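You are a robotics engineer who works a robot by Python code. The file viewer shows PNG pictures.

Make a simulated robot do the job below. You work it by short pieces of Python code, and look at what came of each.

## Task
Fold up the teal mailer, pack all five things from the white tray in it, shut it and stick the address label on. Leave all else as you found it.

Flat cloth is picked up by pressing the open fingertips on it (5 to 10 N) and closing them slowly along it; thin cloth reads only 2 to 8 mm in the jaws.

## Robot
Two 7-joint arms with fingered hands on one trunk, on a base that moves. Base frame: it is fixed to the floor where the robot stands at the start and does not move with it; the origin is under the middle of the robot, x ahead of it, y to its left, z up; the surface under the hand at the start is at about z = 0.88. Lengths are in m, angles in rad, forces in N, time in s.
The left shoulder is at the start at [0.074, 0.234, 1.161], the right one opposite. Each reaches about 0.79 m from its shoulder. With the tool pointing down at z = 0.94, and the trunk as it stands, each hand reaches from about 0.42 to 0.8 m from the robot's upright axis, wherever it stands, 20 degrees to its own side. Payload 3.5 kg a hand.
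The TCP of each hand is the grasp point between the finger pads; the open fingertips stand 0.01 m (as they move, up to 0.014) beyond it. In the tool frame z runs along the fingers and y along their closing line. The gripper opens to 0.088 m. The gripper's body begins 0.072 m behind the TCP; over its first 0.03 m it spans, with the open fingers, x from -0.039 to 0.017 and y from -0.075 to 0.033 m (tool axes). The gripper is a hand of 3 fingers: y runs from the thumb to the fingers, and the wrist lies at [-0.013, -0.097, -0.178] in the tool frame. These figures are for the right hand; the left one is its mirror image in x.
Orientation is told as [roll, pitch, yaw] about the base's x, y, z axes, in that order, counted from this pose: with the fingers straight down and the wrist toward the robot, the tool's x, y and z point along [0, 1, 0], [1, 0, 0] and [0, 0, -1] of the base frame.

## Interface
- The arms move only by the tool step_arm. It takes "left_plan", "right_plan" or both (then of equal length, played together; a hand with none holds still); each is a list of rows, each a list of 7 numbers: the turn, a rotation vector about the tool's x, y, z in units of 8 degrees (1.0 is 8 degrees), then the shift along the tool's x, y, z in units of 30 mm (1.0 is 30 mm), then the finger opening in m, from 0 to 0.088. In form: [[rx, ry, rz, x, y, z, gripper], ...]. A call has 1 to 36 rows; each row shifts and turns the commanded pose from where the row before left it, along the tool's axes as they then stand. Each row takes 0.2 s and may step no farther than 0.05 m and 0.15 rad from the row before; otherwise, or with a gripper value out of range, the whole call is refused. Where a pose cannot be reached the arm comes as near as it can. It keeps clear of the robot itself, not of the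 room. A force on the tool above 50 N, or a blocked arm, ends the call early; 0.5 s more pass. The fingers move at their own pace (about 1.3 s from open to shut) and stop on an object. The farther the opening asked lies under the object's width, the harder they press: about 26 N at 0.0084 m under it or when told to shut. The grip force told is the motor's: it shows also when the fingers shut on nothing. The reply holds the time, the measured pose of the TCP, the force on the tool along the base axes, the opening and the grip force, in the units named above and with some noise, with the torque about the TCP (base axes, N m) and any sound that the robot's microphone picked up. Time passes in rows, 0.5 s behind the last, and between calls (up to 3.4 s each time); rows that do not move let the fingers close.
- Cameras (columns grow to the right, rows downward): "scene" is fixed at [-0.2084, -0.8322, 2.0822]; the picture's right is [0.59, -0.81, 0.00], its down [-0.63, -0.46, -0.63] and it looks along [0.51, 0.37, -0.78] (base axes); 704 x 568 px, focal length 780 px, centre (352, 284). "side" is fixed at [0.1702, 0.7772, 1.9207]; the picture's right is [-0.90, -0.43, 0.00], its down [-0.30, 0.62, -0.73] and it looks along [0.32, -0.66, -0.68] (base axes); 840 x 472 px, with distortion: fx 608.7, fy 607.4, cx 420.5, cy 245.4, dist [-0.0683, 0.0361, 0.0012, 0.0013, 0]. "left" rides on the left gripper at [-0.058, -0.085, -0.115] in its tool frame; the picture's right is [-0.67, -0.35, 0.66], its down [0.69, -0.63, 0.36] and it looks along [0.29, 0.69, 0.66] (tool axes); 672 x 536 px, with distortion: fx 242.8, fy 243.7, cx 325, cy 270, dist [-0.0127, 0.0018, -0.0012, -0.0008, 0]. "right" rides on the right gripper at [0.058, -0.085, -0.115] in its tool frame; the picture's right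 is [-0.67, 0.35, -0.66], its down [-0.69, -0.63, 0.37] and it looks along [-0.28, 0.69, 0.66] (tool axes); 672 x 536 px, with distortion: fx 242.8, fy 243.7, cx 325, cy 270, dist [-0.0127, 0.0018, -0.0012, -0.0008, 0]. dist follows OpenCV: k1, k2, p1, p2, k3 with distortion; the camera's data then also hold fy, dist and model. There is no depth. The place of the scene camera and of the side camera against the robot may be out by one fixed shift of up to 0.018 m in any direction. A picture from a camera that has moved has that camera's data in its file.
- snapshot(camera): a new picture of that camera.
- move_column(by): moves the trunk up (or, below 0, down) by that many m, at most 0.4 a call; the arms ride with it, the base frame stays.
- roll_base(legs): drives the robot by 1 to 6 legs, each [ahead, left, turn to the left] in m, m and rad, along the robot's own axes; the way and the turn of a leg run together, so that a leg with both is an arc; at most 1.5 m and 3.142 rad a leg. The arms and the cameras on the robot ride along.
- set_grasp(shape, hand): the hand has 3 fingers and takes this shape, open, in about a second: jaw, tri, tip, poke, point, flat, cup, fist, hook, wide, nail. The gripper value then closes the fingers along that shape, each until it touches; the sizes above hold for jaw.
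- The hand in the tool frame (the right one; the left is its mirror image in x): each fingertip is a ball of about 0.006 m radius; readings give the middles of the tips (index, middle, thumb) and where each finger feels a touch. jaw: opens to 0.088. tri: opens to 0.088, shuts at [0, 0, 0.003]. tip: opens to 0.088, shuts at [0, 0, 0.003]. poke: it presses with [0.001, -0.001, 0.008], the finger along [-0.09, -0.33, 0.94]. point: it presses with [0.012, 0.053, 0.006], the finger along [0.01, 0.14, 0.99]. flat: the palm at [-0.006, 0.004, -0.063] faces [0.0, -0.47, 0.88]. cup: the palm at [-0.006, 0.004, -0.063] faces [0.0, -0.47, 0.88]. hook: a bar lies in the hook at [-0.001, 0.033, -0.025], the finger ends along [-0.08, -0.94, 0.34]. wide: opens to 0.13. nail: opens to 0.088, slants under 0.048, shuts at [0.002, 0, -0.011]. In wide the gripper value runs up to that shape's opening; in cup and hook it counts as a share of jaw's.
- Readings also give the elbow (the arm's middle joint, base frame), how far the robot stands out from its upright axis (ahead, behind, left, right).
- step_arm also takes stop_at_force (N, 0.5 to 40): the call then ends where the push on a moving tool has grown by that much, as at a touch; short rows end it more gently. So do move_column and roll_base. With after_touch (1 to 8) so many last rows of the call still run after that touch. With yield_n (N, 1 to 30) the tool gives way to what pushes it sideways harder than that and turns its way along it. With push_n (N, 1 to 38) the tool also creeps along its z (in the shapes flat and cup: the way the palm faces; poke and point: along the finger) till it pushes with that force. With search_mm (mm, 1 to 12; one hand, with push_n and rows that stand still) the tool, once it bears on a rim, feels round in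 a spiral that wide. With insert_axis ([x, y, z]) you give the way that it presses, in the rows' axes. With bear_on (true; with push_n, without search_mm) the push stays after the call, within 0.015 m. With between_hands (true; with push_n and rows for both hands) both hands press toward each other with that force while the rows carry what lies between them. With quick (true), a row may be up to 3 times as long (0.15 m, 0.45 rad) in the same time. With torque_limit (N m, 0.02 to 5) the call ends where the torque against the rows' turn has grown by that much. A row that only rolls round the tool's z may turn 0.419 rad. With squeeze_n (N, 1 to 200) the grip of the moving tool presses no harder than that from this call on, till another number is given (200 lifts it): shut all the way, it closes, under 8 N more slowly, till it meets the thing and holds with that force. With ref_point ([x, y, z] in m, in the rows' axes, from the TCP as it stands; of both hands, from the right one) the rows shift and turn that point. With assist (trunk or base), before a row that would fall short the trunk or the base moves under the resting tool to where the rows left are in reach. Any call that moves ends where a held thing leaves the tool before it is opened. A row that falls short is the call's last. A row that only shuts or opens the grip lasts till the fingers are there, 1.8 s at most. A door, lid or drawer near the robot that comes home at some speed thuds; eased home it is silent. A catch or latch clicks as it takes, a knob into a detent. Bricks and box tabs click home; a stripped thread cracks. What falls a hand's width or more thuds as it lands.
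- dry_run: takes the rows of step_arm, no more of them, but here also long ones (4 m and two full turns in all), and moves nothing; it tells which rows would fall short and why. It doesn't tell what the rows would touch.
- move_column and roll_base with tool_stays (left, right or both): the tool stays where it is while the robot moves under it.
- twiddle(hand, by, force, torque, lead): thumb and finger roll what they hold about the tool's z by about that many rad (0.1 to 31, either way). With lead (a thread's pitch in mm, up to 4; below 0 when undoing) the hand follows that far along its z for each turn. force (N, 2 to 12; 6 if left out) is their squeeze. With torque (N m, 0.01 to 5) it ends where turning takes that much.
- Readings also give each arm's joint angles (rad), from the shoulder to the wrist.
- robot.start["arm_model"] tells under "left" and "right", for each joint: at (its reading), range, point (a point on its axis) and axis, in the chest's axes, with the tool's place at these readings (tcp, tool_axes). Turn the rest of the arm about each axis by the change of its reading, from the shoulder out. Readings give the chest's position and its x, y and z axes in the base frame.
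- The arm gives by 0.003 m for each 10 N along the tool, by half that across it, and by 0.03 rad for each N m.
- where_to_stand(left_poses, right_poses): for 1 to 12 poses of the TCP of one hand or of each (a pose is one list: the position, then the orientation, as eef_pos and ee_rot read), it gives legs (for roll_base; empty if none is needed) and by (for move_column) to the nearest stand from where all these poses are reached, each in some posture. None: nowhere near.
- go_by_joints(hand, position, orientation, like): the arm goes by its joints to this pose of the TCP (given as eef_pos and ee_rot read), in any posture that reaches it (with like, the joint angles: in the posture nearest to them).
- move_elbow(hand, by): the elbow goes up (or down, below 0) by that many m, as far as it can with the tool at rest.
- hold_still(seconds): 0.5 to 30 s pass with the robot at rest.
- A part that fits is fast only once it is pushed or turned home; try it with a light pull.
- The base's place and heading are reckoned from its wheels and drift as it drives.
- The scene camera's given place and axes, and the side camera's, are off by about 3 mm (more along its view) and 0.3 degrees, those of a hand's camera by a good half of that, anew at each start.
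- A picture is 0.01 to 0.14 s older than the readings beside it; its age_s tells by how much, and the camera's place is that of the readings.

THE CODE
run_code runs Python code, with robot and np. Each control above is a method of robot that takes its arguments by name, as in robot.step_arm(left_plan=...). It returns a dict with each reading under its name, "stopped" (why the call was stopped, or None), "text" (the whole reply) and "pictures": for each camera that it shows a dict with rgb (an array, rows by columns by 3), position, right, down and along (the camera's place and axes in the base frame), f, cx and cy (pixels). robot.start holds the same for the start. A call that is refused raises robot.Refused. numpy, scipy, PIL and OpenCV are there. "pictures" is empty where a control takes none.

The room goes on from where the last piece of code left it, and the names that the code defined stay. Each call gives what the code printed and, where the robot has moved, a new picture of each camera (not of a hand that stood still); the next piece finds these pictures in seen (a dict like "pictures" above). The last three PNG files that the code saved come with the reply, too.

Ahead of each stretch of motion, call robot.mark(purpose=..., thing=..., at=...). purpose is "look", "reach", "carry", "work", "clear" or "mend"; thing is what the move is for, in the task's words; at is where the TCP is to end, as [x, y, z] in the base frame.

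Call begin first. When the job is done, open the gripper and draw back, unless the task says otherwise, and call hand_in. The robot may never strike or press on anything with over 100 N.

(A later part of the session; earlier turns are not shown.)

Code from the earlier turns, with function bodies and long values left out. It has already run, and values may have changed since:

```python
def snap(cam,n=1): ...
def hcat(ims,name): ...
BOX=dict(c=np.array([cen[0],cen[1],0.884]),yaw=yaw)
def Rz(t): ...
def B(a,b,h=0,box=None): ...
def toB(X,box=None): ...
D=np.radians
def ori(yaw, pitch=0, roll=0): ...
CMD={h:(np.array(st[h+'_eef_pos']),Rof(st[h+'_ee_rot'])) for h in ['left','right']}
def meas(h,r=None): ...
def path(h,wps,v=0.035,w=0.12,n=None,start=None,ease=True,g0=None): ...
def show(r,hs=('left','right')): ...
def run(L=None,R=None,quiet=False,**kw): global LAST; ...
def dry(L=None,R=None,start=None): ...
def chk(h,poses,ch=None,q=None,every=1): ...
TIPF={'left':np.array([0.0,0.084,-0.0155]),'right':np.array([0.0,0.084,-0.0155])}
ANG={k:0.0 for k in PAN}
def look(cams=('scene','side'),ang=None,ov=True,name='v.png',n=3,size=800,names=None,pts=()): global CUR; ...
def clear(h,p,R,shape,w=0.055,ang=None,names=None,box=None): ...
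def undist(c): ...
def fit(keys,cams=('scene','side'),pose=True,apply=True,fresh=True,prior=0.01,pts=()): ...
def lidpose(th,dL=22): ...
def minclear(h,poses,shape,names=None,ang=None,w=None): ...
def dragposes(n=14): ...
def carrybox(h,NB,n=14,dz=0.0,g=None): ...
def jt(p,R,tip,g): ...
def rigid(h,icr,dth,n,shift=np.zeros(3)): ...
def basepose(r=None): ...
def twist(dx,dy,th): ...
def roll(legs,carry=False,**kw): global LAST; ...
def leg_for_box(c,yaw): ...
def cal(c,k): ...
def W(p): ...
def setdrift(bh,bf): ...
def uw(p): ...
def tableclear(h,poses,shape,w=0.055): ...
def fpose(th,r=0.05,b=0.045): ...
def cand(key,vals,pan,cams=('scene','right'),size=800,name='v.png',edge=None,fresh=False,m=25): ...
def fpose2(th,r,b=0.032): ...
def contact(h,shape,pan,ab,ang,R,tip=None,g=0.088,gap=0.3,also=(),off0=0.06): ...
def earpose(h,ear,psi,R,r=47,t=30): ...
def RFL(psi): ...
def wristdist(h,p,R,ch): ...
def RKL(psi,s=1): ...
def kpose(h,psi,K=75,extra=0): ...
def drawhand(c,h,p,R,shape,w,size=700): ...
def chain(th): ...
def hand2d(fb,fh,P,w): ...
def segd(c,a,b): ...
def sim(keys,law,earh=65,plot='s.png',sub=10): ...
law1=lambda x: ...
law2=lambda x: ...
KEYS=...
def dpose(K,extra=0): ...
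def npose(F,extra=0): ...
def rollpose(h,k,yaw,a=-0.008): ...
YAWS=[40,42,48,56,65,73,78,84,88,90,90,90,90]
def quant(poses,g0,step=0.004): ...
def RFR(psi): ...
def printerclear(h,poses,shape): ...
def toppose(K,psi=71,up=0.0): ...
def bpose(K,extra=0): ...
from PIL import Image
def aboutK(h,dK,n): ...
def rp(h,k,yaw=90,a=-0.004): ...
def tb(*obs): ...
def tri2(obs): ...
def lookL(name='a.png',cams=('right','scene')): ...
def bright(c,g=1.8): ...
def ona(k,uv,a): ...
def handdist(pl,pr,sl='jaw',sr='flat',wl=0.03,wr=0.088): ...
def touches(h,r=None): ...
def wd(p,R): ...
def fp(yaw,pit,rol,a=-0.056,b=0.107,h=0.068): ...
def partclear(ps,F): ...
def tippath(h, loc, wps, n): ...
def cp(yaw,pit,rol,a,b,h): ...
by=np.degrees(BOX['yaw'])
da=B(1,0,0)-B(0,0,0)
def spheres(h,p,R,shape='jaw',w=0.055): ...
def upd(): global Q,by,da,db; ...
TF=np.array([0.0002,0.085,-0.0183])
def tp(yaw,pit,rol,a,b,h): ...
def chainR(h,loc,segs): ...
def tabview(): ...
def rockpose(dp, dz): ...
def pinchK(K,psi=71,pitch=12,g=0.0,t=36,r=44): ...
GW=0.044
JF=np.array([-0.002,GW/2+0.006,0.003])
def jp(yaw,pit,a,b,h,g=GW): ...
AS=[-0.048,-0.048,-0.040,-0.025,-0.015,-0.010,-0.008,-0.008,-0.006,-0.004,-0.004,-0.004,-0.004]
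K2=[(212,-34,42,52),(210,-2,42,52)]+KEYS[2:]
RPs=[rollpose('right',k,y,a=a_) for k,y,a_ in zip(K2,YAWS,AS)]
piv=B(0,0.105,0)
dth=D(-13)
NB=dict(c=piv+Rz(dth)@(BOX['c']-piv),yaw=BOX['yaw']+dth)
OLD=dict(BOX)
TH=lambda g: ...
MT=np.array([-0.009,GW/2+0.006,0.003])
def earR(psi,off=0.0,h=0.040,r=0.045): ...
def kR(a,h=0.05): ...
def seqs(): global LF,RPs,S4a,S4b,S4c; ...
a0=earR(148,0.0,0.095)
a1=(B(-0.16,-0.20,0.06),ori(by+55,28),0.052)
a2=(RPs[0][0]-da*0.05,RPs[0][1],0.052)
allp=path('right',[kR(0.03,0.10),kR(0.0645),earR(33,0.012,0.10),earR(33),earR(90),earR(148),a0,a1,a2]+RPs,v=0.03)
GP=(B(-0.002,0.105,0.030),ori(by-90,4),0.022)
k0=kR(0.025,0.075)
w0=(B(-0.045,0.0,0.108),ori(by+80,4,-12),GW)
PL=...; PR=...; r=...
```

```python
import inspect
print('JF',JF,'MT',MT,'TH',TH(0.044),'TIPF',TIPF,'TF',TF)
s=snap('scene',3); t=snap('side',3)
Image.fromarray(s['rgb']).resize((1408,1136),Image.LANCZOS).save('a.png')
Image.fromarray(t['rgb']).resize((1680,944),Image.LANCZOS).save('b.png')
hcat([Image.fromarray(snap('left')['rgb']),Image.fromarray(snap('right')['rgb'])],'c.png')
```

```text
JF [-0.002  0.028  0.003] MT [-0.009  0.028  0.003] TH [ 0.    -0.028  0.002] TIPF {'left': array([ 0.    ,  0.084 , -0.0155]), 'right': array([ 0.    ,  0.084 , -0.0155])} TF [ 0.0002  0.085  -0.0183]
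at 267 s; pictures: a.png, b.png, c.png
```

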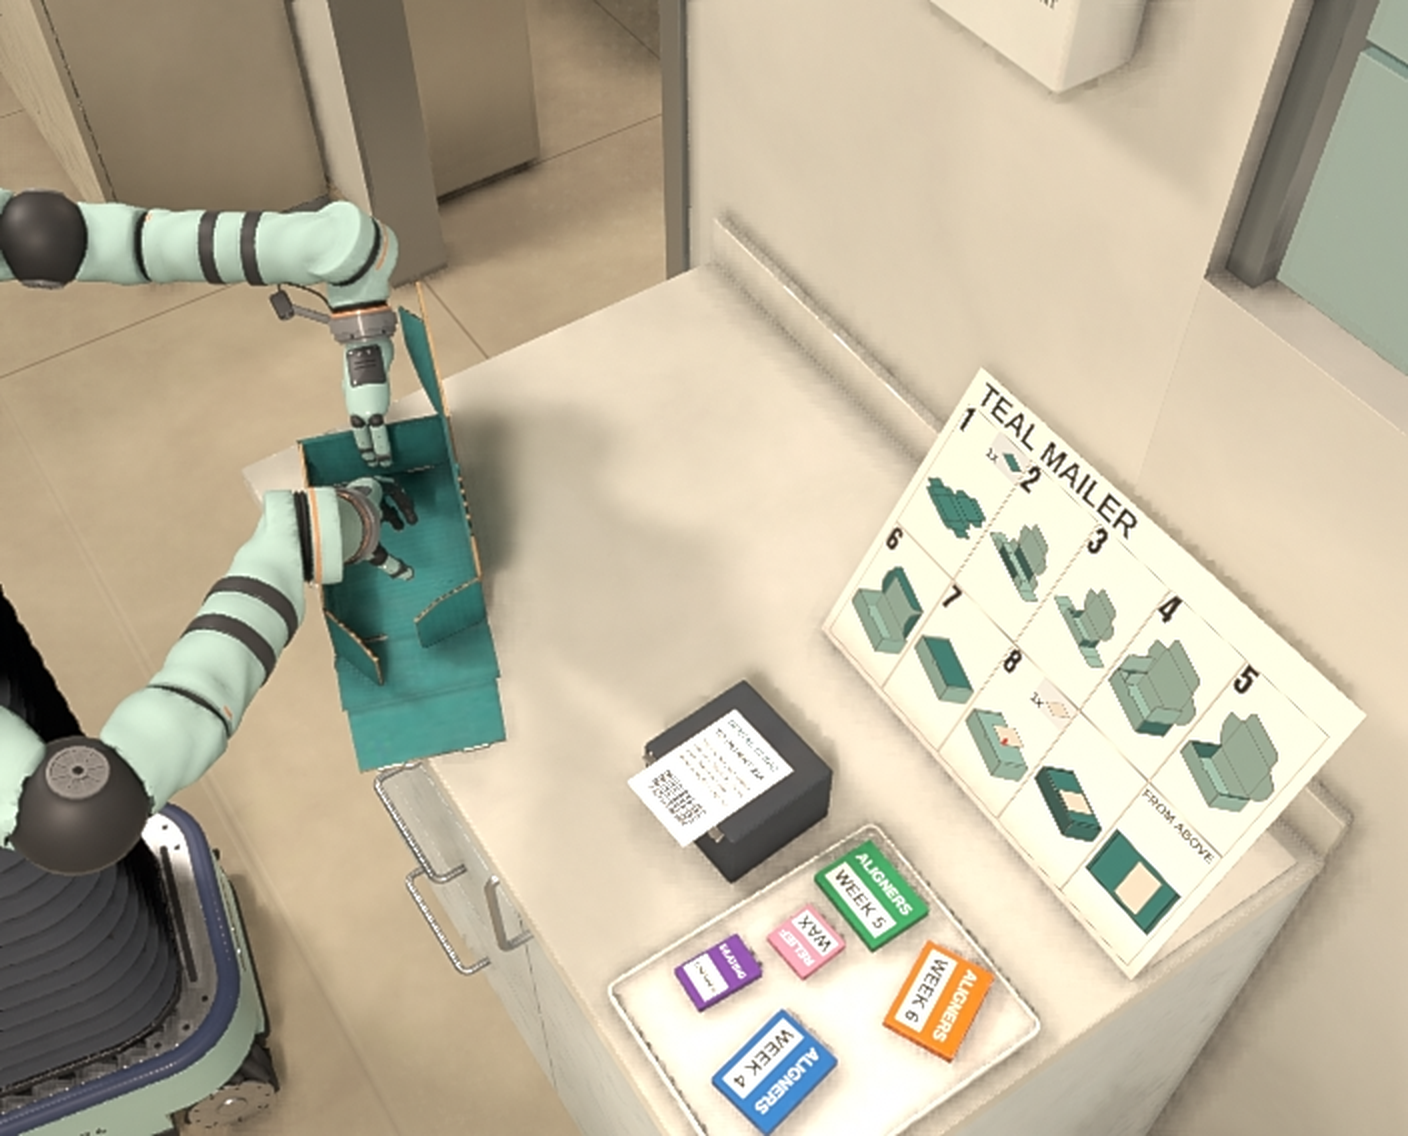

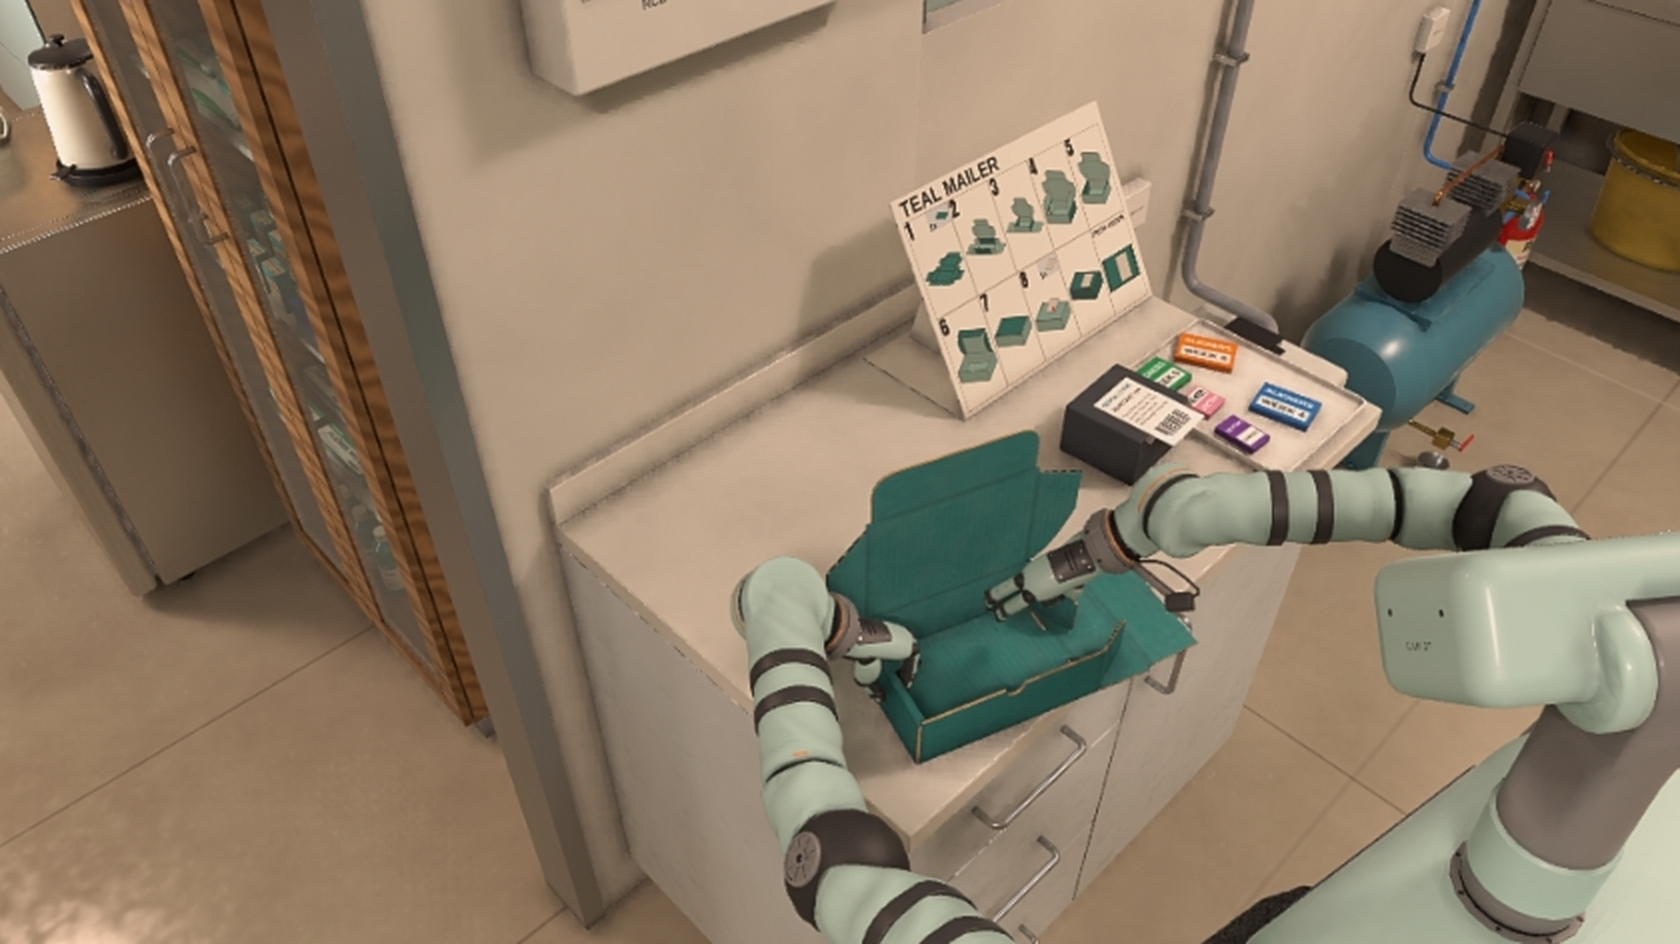

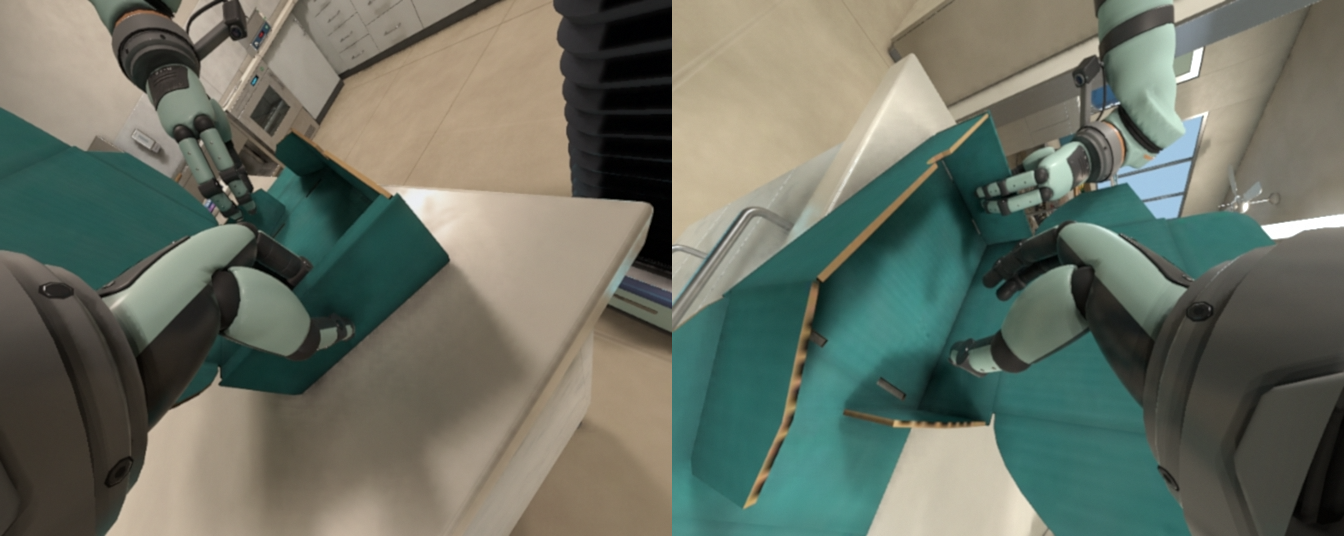

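```python
np.set_printoptions(precision=4,suppress=True)
Rh=ori(by-78,10)
pL,RL=CMD['left']
wl=[(B(-0.002,0.104,0.034),RL,0.030),(B(-0.001,0.103,0.080),RL,0.030),(B(0.003,0.065,0.080),ori(by-84,7),0.014),(B(0.005,0.034,0.045),Rh,0.0),(B(0.005,0.028,0.011),Rh,0.0)]
L1=[(pL,RL,0.030)]*2+path('left',wl[1:],v=0.022,g0=0.030)
print(len(L1))
for i,p in enumerate(L1): print(i,(toB(p[0])*1000).round(1),round(p[2],4),handdist(p,CMD['right'],'jaw','jaw',p[2],0.044),minclear('left',[p],'jaw',names=['oL','sL','iL','lid','K','dL','F']))
hold=(B(0.005,0.028,0.009),Rh,0.0)
for p in [kR(0.025,0.075),kR(0.045),kR(0.0645),earR(33,0.012,0.10),earR(33),earR(90),earR(120),earR(148),earR(148,0,0.095)]:
    print((toB(p[0])*1000).round(1),handdist(hold,p,'jaw','jaw',0.0,0.044),{k:v for k,v in clear('right',p[0],p[1],'jaw',0.044).items() if v[0]<12})
```

```text
12
0 [ -1.8 102.8  30.5] 0.03 (np.float64(84.7), 16, 18) (-1.5, 'dL', 'sphere', 0, 'row', 0)
1 [ -1.8 102.8  30.5] 0.03 (np.float64(84.7), 16, 18) (-1.5, 'dL', 'sphere', 0, 'row', 0)
2 [ -1.6 103.   41.6] 0.03 (np.float64(81.5), 16, 16) (-1.9, 'dL', 'sphere', 0, 'row', 0)
3 [ -1.3 103.1  62.6] 0.03 (np.float64(76.8), 16, 16) (-2.2, 'dL', 'sphere', 0, 'row', 0)
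4 [ -1.1 103.1  78.9] 0.03 (np.float64(76.2), 16, 16) (2.3, 'dL', 'sphere', 0, 'row', 0)
5 [ 0.1 93.5 80. ] 0.024 (np.float64(69.6), 16, 16) (1.7, 'dL', 'sphere', 0, 'row', 0)
6 [ 2.7 67.9 80. ] 0.0153 (np.float64(48.7), 16, 16) (2.9, 'dL', 'sphere', 0, 'row', 0)
7 [ 4.1 50.9 72.5] 0.0088 (np.float64(35.1), 16, 16) (6.9, 'dL', 'sphere', 0, 'row', 0)
8 [ 4.9 37.3 53.2] 0.0026 (np.float64(28.6), 16, 18) (11.2, 'dL', 'sphere', 1, 'row', 0)
9 [ 5.  31.  34.3] 0.0 (np.float64(28.1), 8, 12) (4.1, 'dL', 'sphere', 1, 'row', 0)
10 [ 5.  28.4 18.7] 0.0 (np.float64(28.8), 16, 12) (1.6, 'dL', 'sphere', 1, 'row', 0)
11 [ 5. 28. 11.] 0.0 (np.float64(30.9), 16, 12) (1.7, 'dL', 'sphere', 1, 'row', 0)
[ 13.9 -57.1  71.4] (np.float64(28.9), 16, 12) {}
[ 33.9 -57.1  46.4] (np.float64(23.1), 16, 11) {}
[ 53.4 -57.1  46.4] (np.float64(29.3), 16, 10) {'K': (-2.0, 20), 'lid': (2.0, 19)}
[ -55.3 -128.   106.8] (np.float64(120.7), 6, 20) {}
[ -45.2 -121.5   46.8] (np.float64(94.8), 8, 19) {'eFR': (-0.3, 28)}
[-22.2 -86.5  46.8] (np.float64(54.6), 8, 20) {}
[-26.4 -62.7  46.8] (np.float64(32.7), 8, 20) {}
[-40.9 -44.1  46.8] (np.float64(28.7), 8, 20) {}
[-40.9 -44.1 101.8] (np.float64(44.4), 5, 20) {}
at 267 s; pictures: none, as the robot has not moved
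```

```python
Rh=ori(by-78,10)
pL,RL=CMD['left']
wl=[(B(-0.004,0.103,0.081),RL,0.030),(B(-0.002,0.065,0.081),ori(by-84,7),0.014),(B(0.001,0.034,0.045),Rh,0.0),(B(0.002,0.028,0.012),Rh,0.0)]
L1=[(pL,RL,0.030)]*2+path('left',wl,v=0.019,g0=0.030)
L1=quant(L1,0.0)
L1[-1]=(L1[-1][0],L1[-1][1],0.0)
R1=path('right',[kR(0.040)],n=len(L1))
print([round(p[2],3) for p in L1],min(handdist(a,b,'jaw','jaw',a[2],0.044) for a,b in zip(L1,R1)))
robot.mark(purpose='reach',thing='teal mailer (hold its floor down)',at=[float(x) for x in L1[-1][0]])
r=run(L=L1,R=R1,quiet=True)
if not r['stopped']:
    robot.mark(purpose='work',thing='teal mailer (hold its floor down)',at=[float(x) for x in B(0.002,0.028,0.003)])
    r=run(L=[(B(0.002,0.028,h),Rh,0.0) for h in (0.008,0.005,0.003,0.003)])
else: show(r)
fit(['K','eFR','eKR'],cams=('scene','side','left','right')); upd()
look(('scene','right'))
```

```text
[0.03, 0.03, 0.03, 0.03, 0.03, 0.03, 0.019, 0.012, 0.007, 0.002, 0.002, 0.002, 0.0] (np.float64(20.5), 16, 16)
t 271.7 stopped: None
left pos [0.4207 0.0061 0.8912] box [0.0016 0.0279 0.0072] err [-0.0004  0.0002  0.0042] rot err 0.001 F [1.4, -2.0, 7.5] w 0.0002 gf 26.1
right pos [ 0.3861 -0.075   0.931 ] box [ 0.0258 -0.0569  0.047 ] err [-0.0022  0.0021  0.0006] rot err 0.005 F [-0.1, 0.2, 0.3] w 0.0433 gf 0.0
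  | left_touch: [-, [0.0068, -0.0013, 0.0034], -]
  | left joints allow a turn about the tool's z of: [0.175, -2.094]
  | stops so far: 2, the hardest at 52 N
box [ 0.4    -0.0156  0.884 ] -38.88 {'K': (np.float64(91.0), np.float64(0.1)), 'eFR': (np.float64(36.0), np.float64(13.4)), 'eKR': (np.float64(80.2), np.float64(6.1))}
at 272 s; pictures: scene, right, left, side, v.png
```

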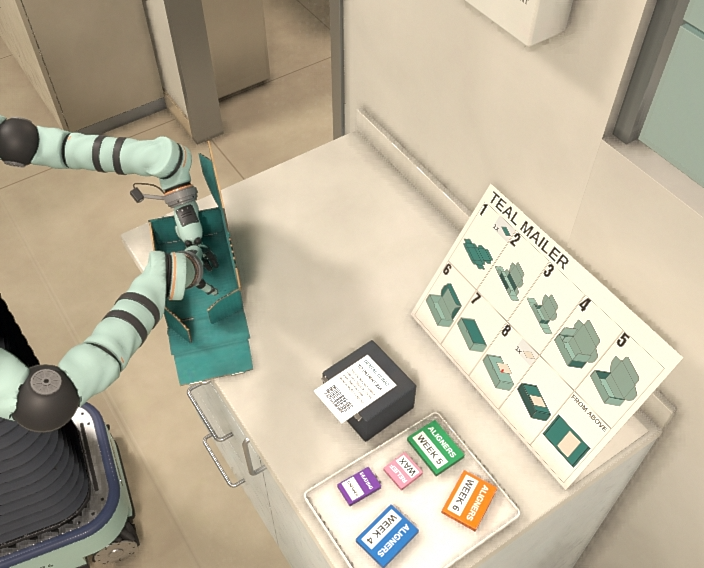

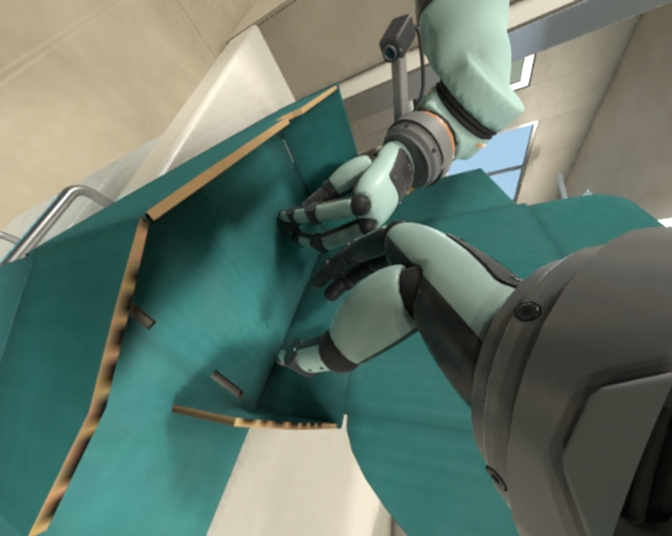

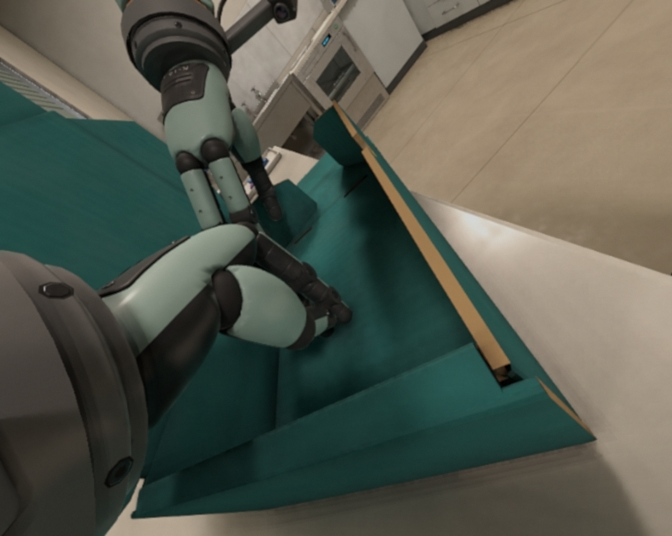

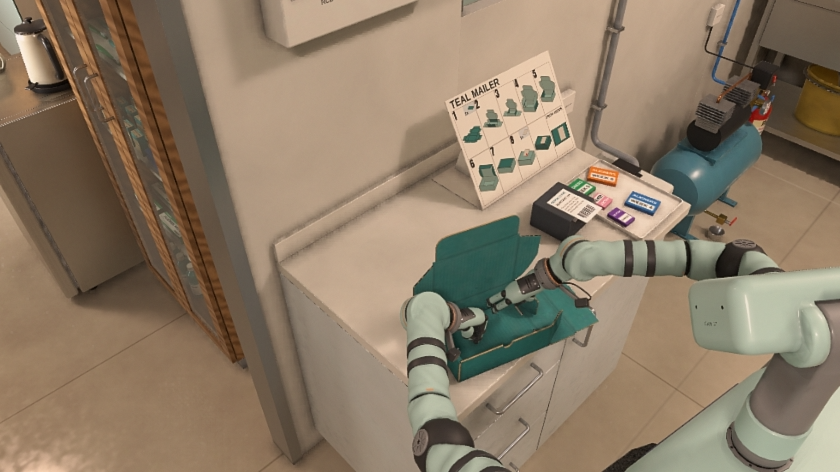

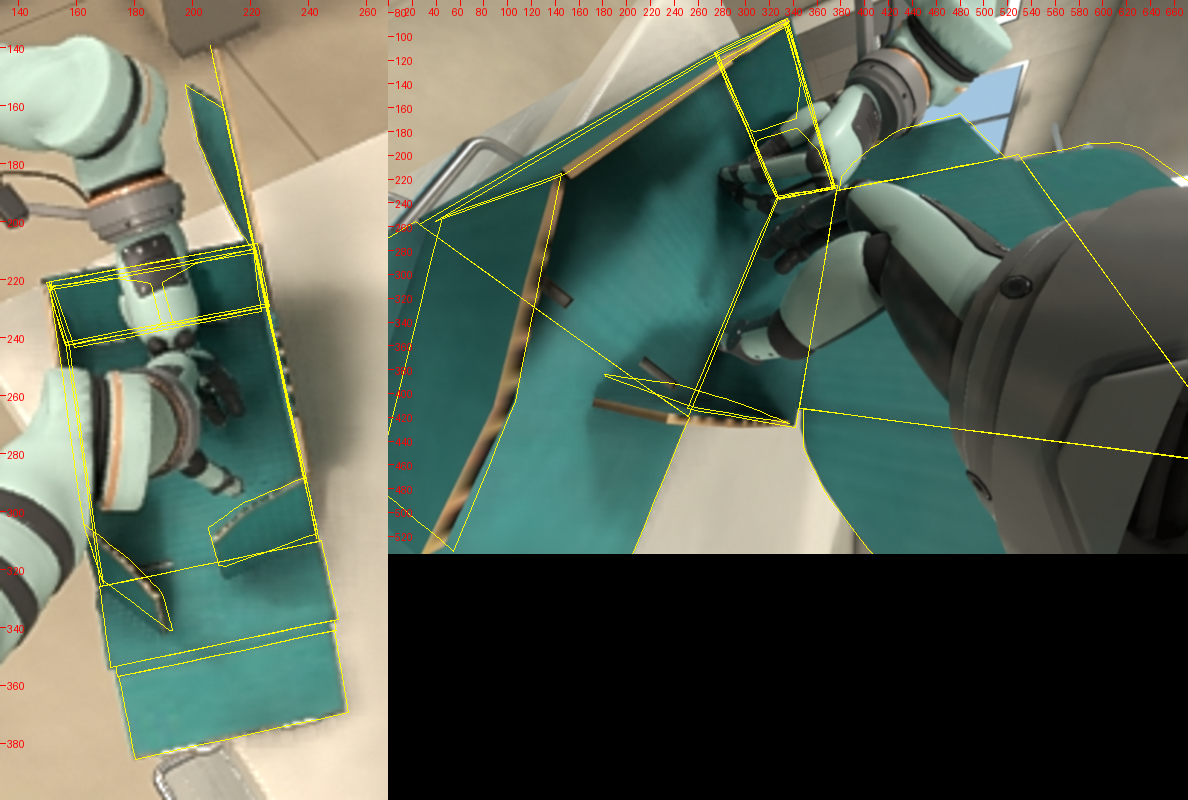

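```python
ANG.update(eKR=72,eFR=35)
pl,Rl,_=(CMD['left'][0],CMD['left'][1],0)
L=[(pl+np.array([0,0,-0.002]),Rl,0.0),(pl+np.array([0,0,-0.0035]),Rl,0.0)]
R1=[kR(a) for a in (0.044,0.051,0.057,0.061,0.0635,0.0645,0.0645)]
robot.mark(purpose='work',thing='teal mailer (back wall upright)',at=[float(x) for x in R1[-1][0]])
r=run(L=L,R=R1)
print(touches('right'))
fit(['K'],cams=('scene','side','left','right')); upd()
```

```text
t 273.8 stopped: None
left pos [0.4219 0.0063 0.8912] box [0.0033 0.0308 0.0072] err [0.0008 0.0004 0.0077] rot err 0.002 F [0.7, -1.5, 15.2] w 0.0002 gf 25.9
right pos [ 0.4061 -0.0931  0.9305] box [ 0.0534 -0.0565  0.0465] err [0.0004 0.0005 0.0001] rot err 0.005 F [-1.5, -0.2, 0.1] w 0.0434 gf 0.0
  | left_touch: [-, [0.0062, -0.0004, 0.0024], -]
  | right_touch: [-, [-0.0135, 0.0277, 0.0095], -]
  | left joints allow a turn about the tool's z of: [0.175, -2.094]
  | right joints allow a turn about the tool's z of: [2.443, -3.84]
  | stops so far: 2, the hardest at 52 N
[None, array([ 71.3, -29.7,  46. ]), None]
box [ 0.4018 -0.0161  0.884 ] -38.65 {'K': (np.float64(91.4), np.float64(0.1))}
at 274 s; pictures: scene, right, side
```

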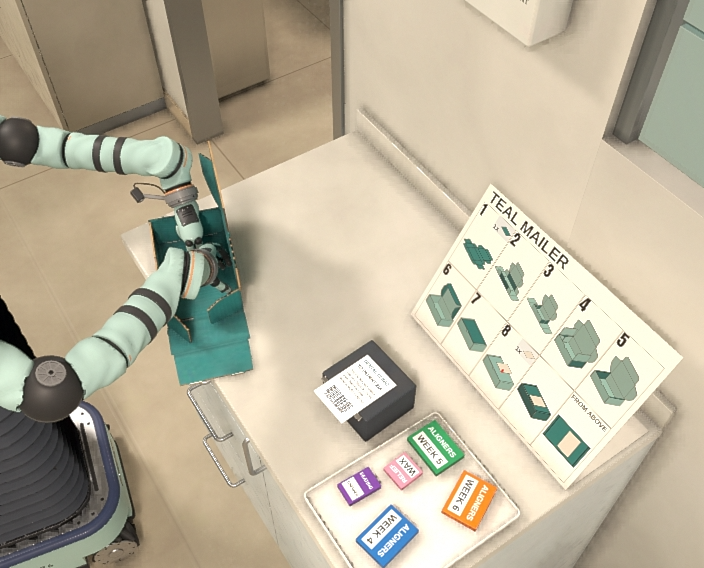

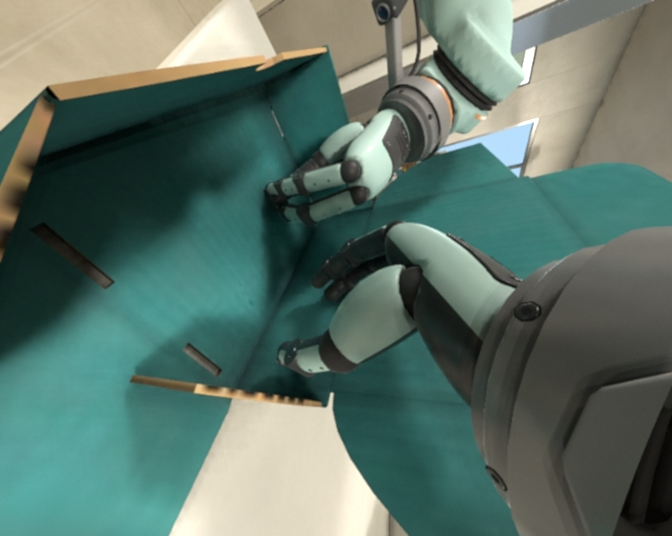

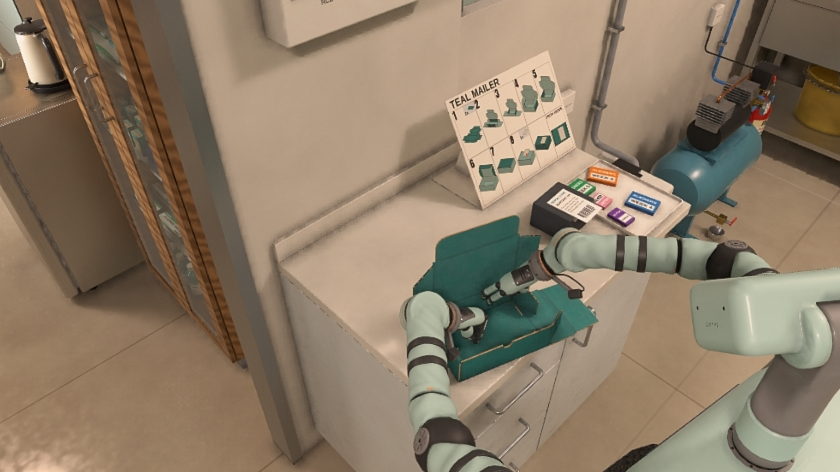

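```python
R1=[kR(a) for a in (0.0643,0.0658,0.0658)]
r=run(R=R1)
print(touches('right'))
fit(['K'],cams=('scene','side','left','right')); upd()
```

```text
t 274.7 stopped: None
left pos [0.4219 0.0063 0.8912] box [0.0017 0.03   0.0072] err [0.0008 0.0004 0.0077] rot err 0.001 F [-0.1, -1.2, 14.1] w 0.0002 gf 26.0
right pos [ 0.4076 -0.0938  0.9318] box [ 0.053  -0.0571  0.0478] err [-0.0012  0.0011  0.0014] rot err 0.007 F [-1.5, 1.1, -0.7] w 0.0434 gf 0.0
  | left_touch: [-, [0.0059, 0.0, 0.0026], -]
  | right_touch: [-, [-0.0119, 0.0275, 0.0098], -]
  | right joints allow a turn about the tool's z of: [2.443, -3.84]
  | stops so far: 2, the hardest at 52 N
[None, array([ 69.4, -30.2,  46.2]), None]
box [ 0.4021 -0.0158  0.884 ] -38.74 {'K': (np.float64(89.3), np.float64(0.1))}
at 275 s; pictures: scene, side
```

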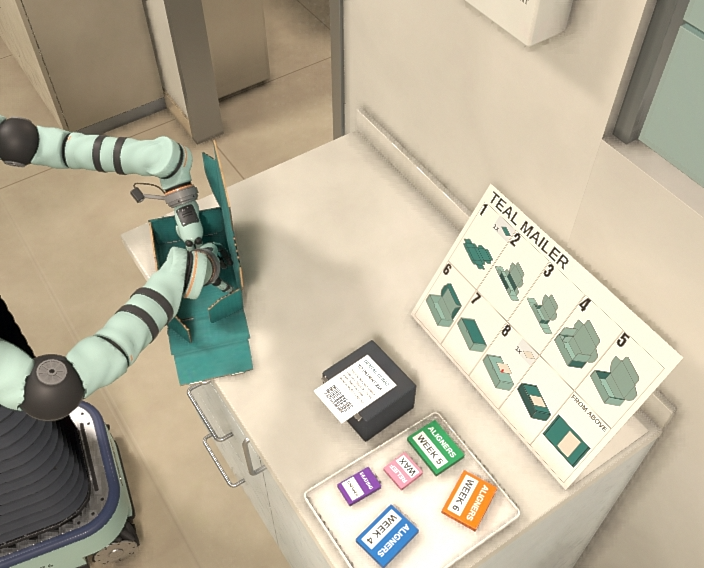

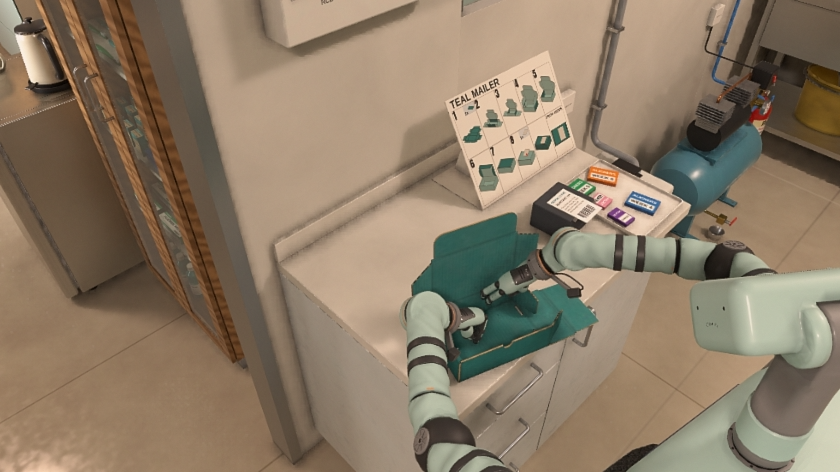

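```python
ANG.update(eFR=33,eKR=72)
hold=(CMD['left'][0],CMD['left'][1],0.0)
Ra=[kR(0.0662,0.052)]+path('right',[kR(0.058,0.075),kR(0.035,0.104),earR(33,0.016,0.098),earR(33,0.014,0.060),earR(33,0.008,0.040)],v=0.022,w=0.11,start=kR(0.0662,0.052)[:2])
for i,p in enumerate(Ra): print(i,(toB(p[0])*1000).round(1),handdist(hold,p,'jaw','jaw',0.0,0.044)[0],{k:v for k,v in clear('right',p[0],p[1],'jaw',0.044).items() if v[0]<10})
Rb=[earR(x) for x in (33,42,54,67,80,93,106,118,129,138,144,148,148)]
Rc=[earR(140,0,0.046),earR(128,0,0.062),earR(120,0,0.082),earR(116,0,0.098)]
for x,p in zip((33,42,54,67,80,93,106,118,129,138,144,148,148,140,128,120,116),Rb+Rc):
    a=dict(ANG); a['eFR']=x; print(x,(toB(p[0])*1000).round(1),handdist(hold,p,'jaw','jaw',0.0,0.044)[0],{k:v for k,v in clear('right',p[0],p[1],'jaw',0.044,ang=a).items() if v[0]<10})
dry(R=Ra+Rb+Rc)
```

```text
0 [ 55.1 -57.1  48.4] 37.1 {'K': (-2.0, 20), 'lid': (2.1, 19)}
1 [ 53.2 -57.1  55.5] 38.6 {'K': (-0.0, 20), 'lid': (2.4, 20)}
2 [ 47.6 -57.1  69.9] 41.4 {'K': (7.8, 20), 'lid': (5.7, 20)}
3 [ 35.4 -55.3  89.8] 45.3 {}
4 [ 22.6 -58.1 100.6] 50.8 {}
5 [  7.6 -70.9 102.2] 62.4 {}
6 [-12.3 -88.4 103.4] 77.7 {}
7 [ -32.9 -106.8  104.2] 97.7 {}
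8 [ -49.7 -121.9  104.6] 116.0 {}
9 [ -58.3 -129.8  104.8] 125.6 {}
10 [ -58.3 -130.    94.5] 122.0 {}
11 [ -57.1 -129.2   68.6] 111.9 {}
12 [ -54.1 -127.3   53.7] 105.3 {}
13 [ -51.9 -125.8   46.8] 102.1 {'eFR': (7.7, 28)}
33 [ -45.2 -121.5   46.8] 96.2 {'eFR': (-0.3, 28)}
42 [ -39.5 -118.    46.8] 91.2 {'eFR': (-0.3, 28)}
54 [ -32.9 -111.9   46.8] 83.6 {'eFR': (-0.2, 28)}
67 [ -27.2 -103.8   46.8] 74.6 {'eFR': (-0.1, 28)}
80 [-23.5 -94.4  46.8] 64.6 {'eFR': (-0.1, 28)}
93 [-22.1 -84.1  46.8] 54.2 {'eFR': (0.0, 28)}
106 [-22.9 -73.7  46.8] 44.1 {'eFR': (0.1, 28)}
118 [-25.8 -64.2  46.8] 35.9 {'eFR': (0.2, 28)}
129 [-30.1 -56.1  46.8] 30.4 {'eFR': (0.2, 28)}
138 [-34.7 -50.   46.8] 27.9 {'eFR': (0.3, 28)}
144 [-38.3 -46.4  46.8] 27.4 {'eFR': (0.3, 28)}
148 [-40.9 -44.1  46.8] 27.7 {'eFR': (0.3, 28)}
148 [-40.9 -44.1  46.8] 27.7 {'eFR': (0.3, 28)}
140 [-35.9 -48.8  52.8] 29.1 {'eFR': (0.3, 28)}
128 [-29.6 -56.8  68.8] 38.2 {'eFR': (1.3, 28)}
120 [-26.4 -62.7  88.8] 50.7 {}
116 [-25.2 -65.7 104.8] 61.9 {}
every row is in reach
right fingertips at the last pose, as now bent (base frame): [[0.356, -0.027, 0.99], [0.366, -0.037, 0.991], [0.322, -0.072, 0.981]]
at 275 s; pictures: scene, side
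```

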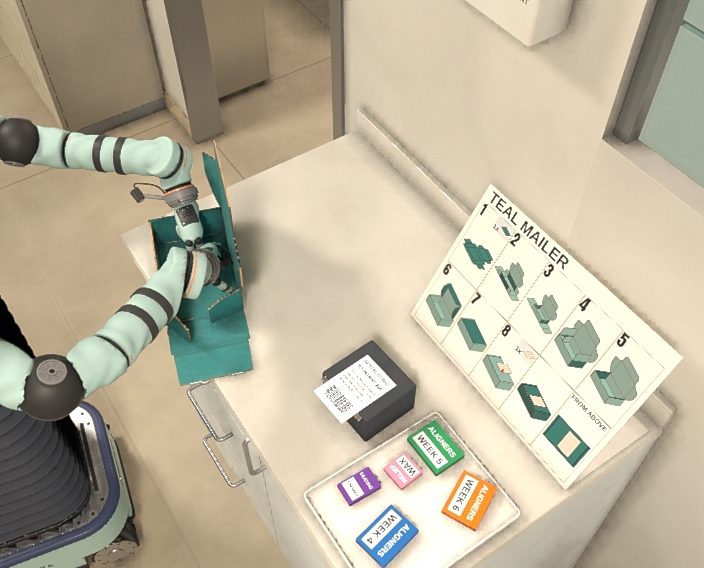

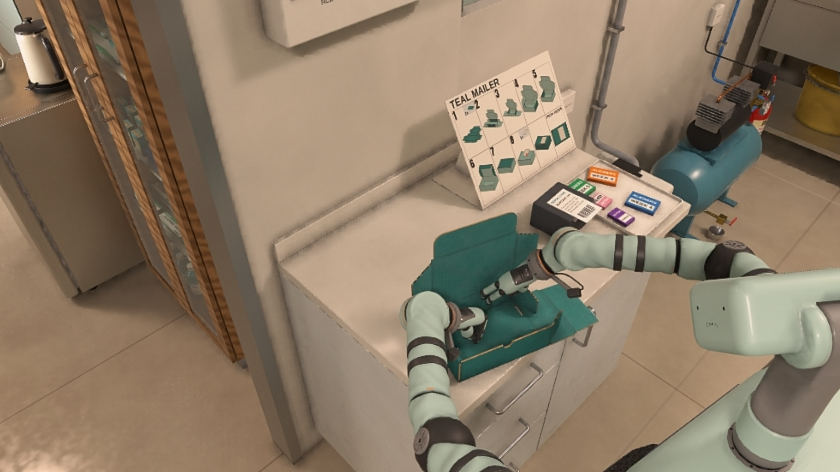

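```python
robot.mark(purpose='reach',thing='teal mailer (front right ear)',at=[float(x) for x in Ra[-1][0]])
r=run(R=Ra)
print(touches('right'))
fit(['K'],cams=('scene','side','left')); upd()
cand('eFR',[25,33,41],['eFR'],cams=('scene','right'),fresh=True)
```

```text
t 277.9 stopped: None
left pos [0.4219 0.0063 0.8912] box [0.0017 0.0296 0.0072] err [0.0008 0.0004 0.0077] rot err 0.001 F [-0.5, -0.8, 14.5] w 0.0002 gf 26.0
right pos [ 0.2839 -0.0812  0.9298] box [-0.0512 -0.125   0.0458] err [ 0.0011  0.0002 -0.001 ] rot err 0.008 F [-0.3, 1.3, -0.1] w 0.0438 gf 0.0
  | left_touch: [-, [0.006, 0.0001, 0.0026], -]
  | right joints allow a turn about the tool's z of: [0.175, -3.84]
  | stops so far: 2, the hardest at 52 N
[]
box [ 0.4004 -0.0163  0.884 ] -38.8 {'K': (np.float64(87.1), np.float64(0.2))}
at 278 s; pictures: scene, right, side, v.png
```

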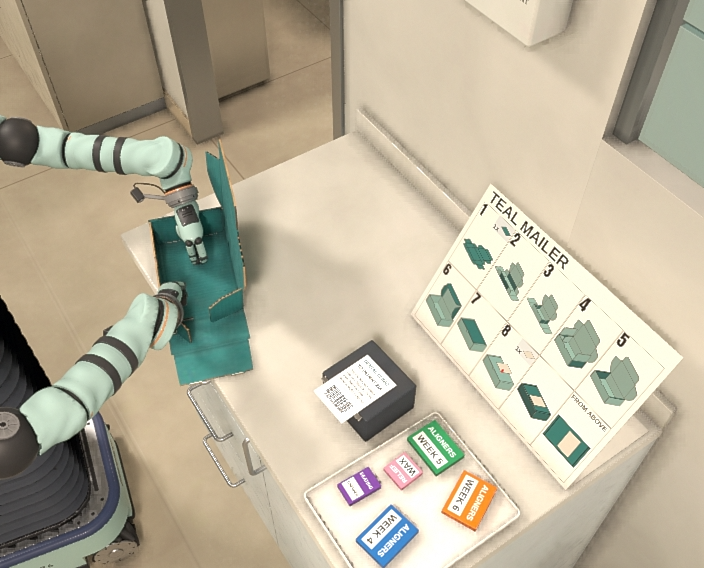

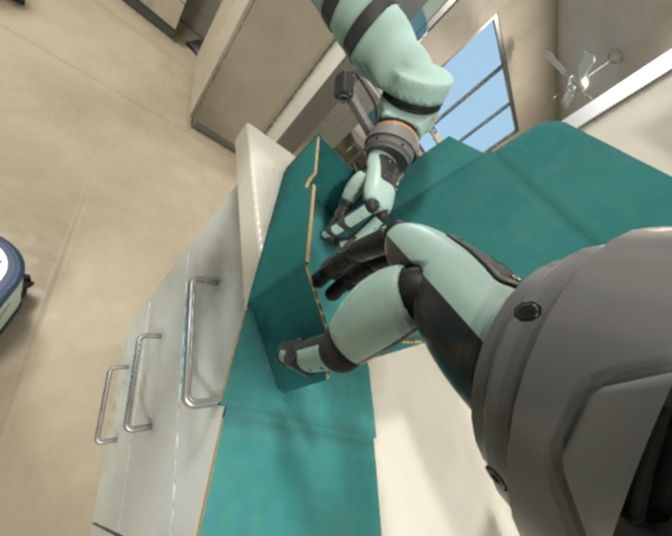

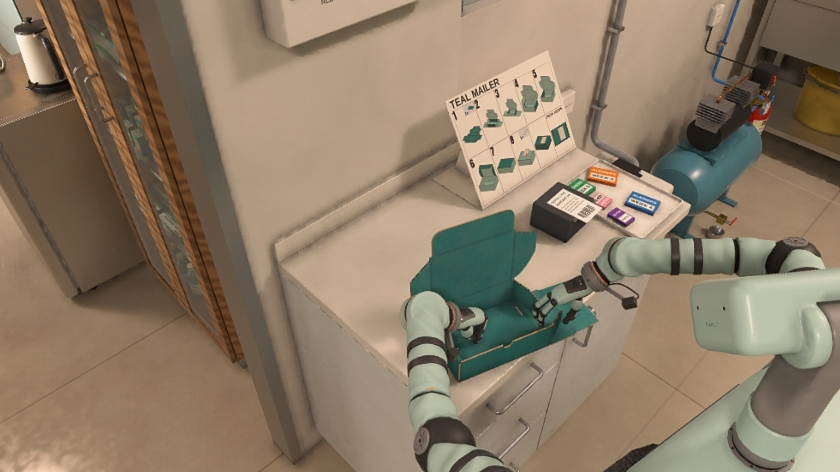

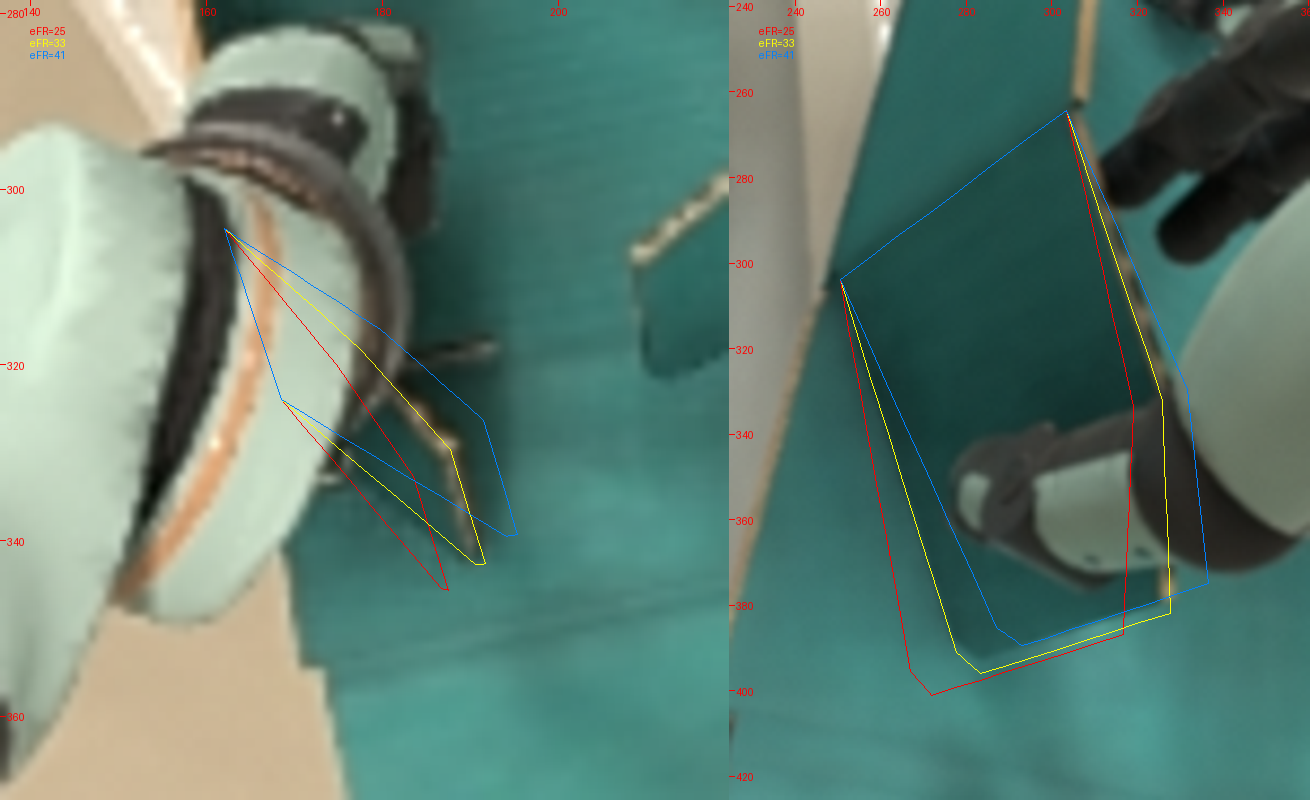

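```python
fit(['K'],cams=('scene','side','left','right')); upd()
Rb=[earR(x) for x in (33,42,54,67,80,93,106,118,129,138,144,148,148)]
Rc=[earR(140,0,0.046),earR(128,0,0.062),earR(120,0,0.082),earR(116,0,0.098)]
robot.mark(purpose='work',thing='teal mailer (fold front right ear in)',at=[float(x) for x in Rb[-1][0]])
r=run(R=Rb)
print(touches('right'))
fit(['K'],cams=('scene','side','left','right')); upd()
cand('eFR',[130,140,150],['eFR'],cams=('left','right'),fresh=True)
```

```text
box [ 0.4006 -0.0163  0.884 ] -38.73 {'K': (np.float64(87.0), np.float64(0.1))}
t 280.9 stopped: None
left pos [0.4219 0.0062 0.8912] box [0.0026 0.0308 0.0072] err [0.0008 0.0003 0.0077] rot err 0.001 F [-0.3, 0.7, 15.1] w 0.0002 gf 26.0
right pos [ 0.3412 -0.0248  0.9324] box [-0.041  -0.0438  0.0484] err [0.0001 0.0003 0.0016] rot err 0.002 F [0.5, -1.1, 0.4] w 0.043 gf 0.1
  | left_touch: [-, [0.0059, -0.0002, 0.0034], -]
  | right_touch: [-, -, [0.0055, -0.0252, 0.0025]]
  | right joints allow a turn about the tool's z of: [0.524, -3.665]
  | stops so far: 2, the hardest at 52 N
[None, None, array([-45.7, -68.4,  41.5])]
box [ 0.4011 -0.0146  0.884 ] -39.22 {'K': (np.float64(87.1), np.float64(0.2))}
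at 281 s; pictures: scene, right, side, v.png
```

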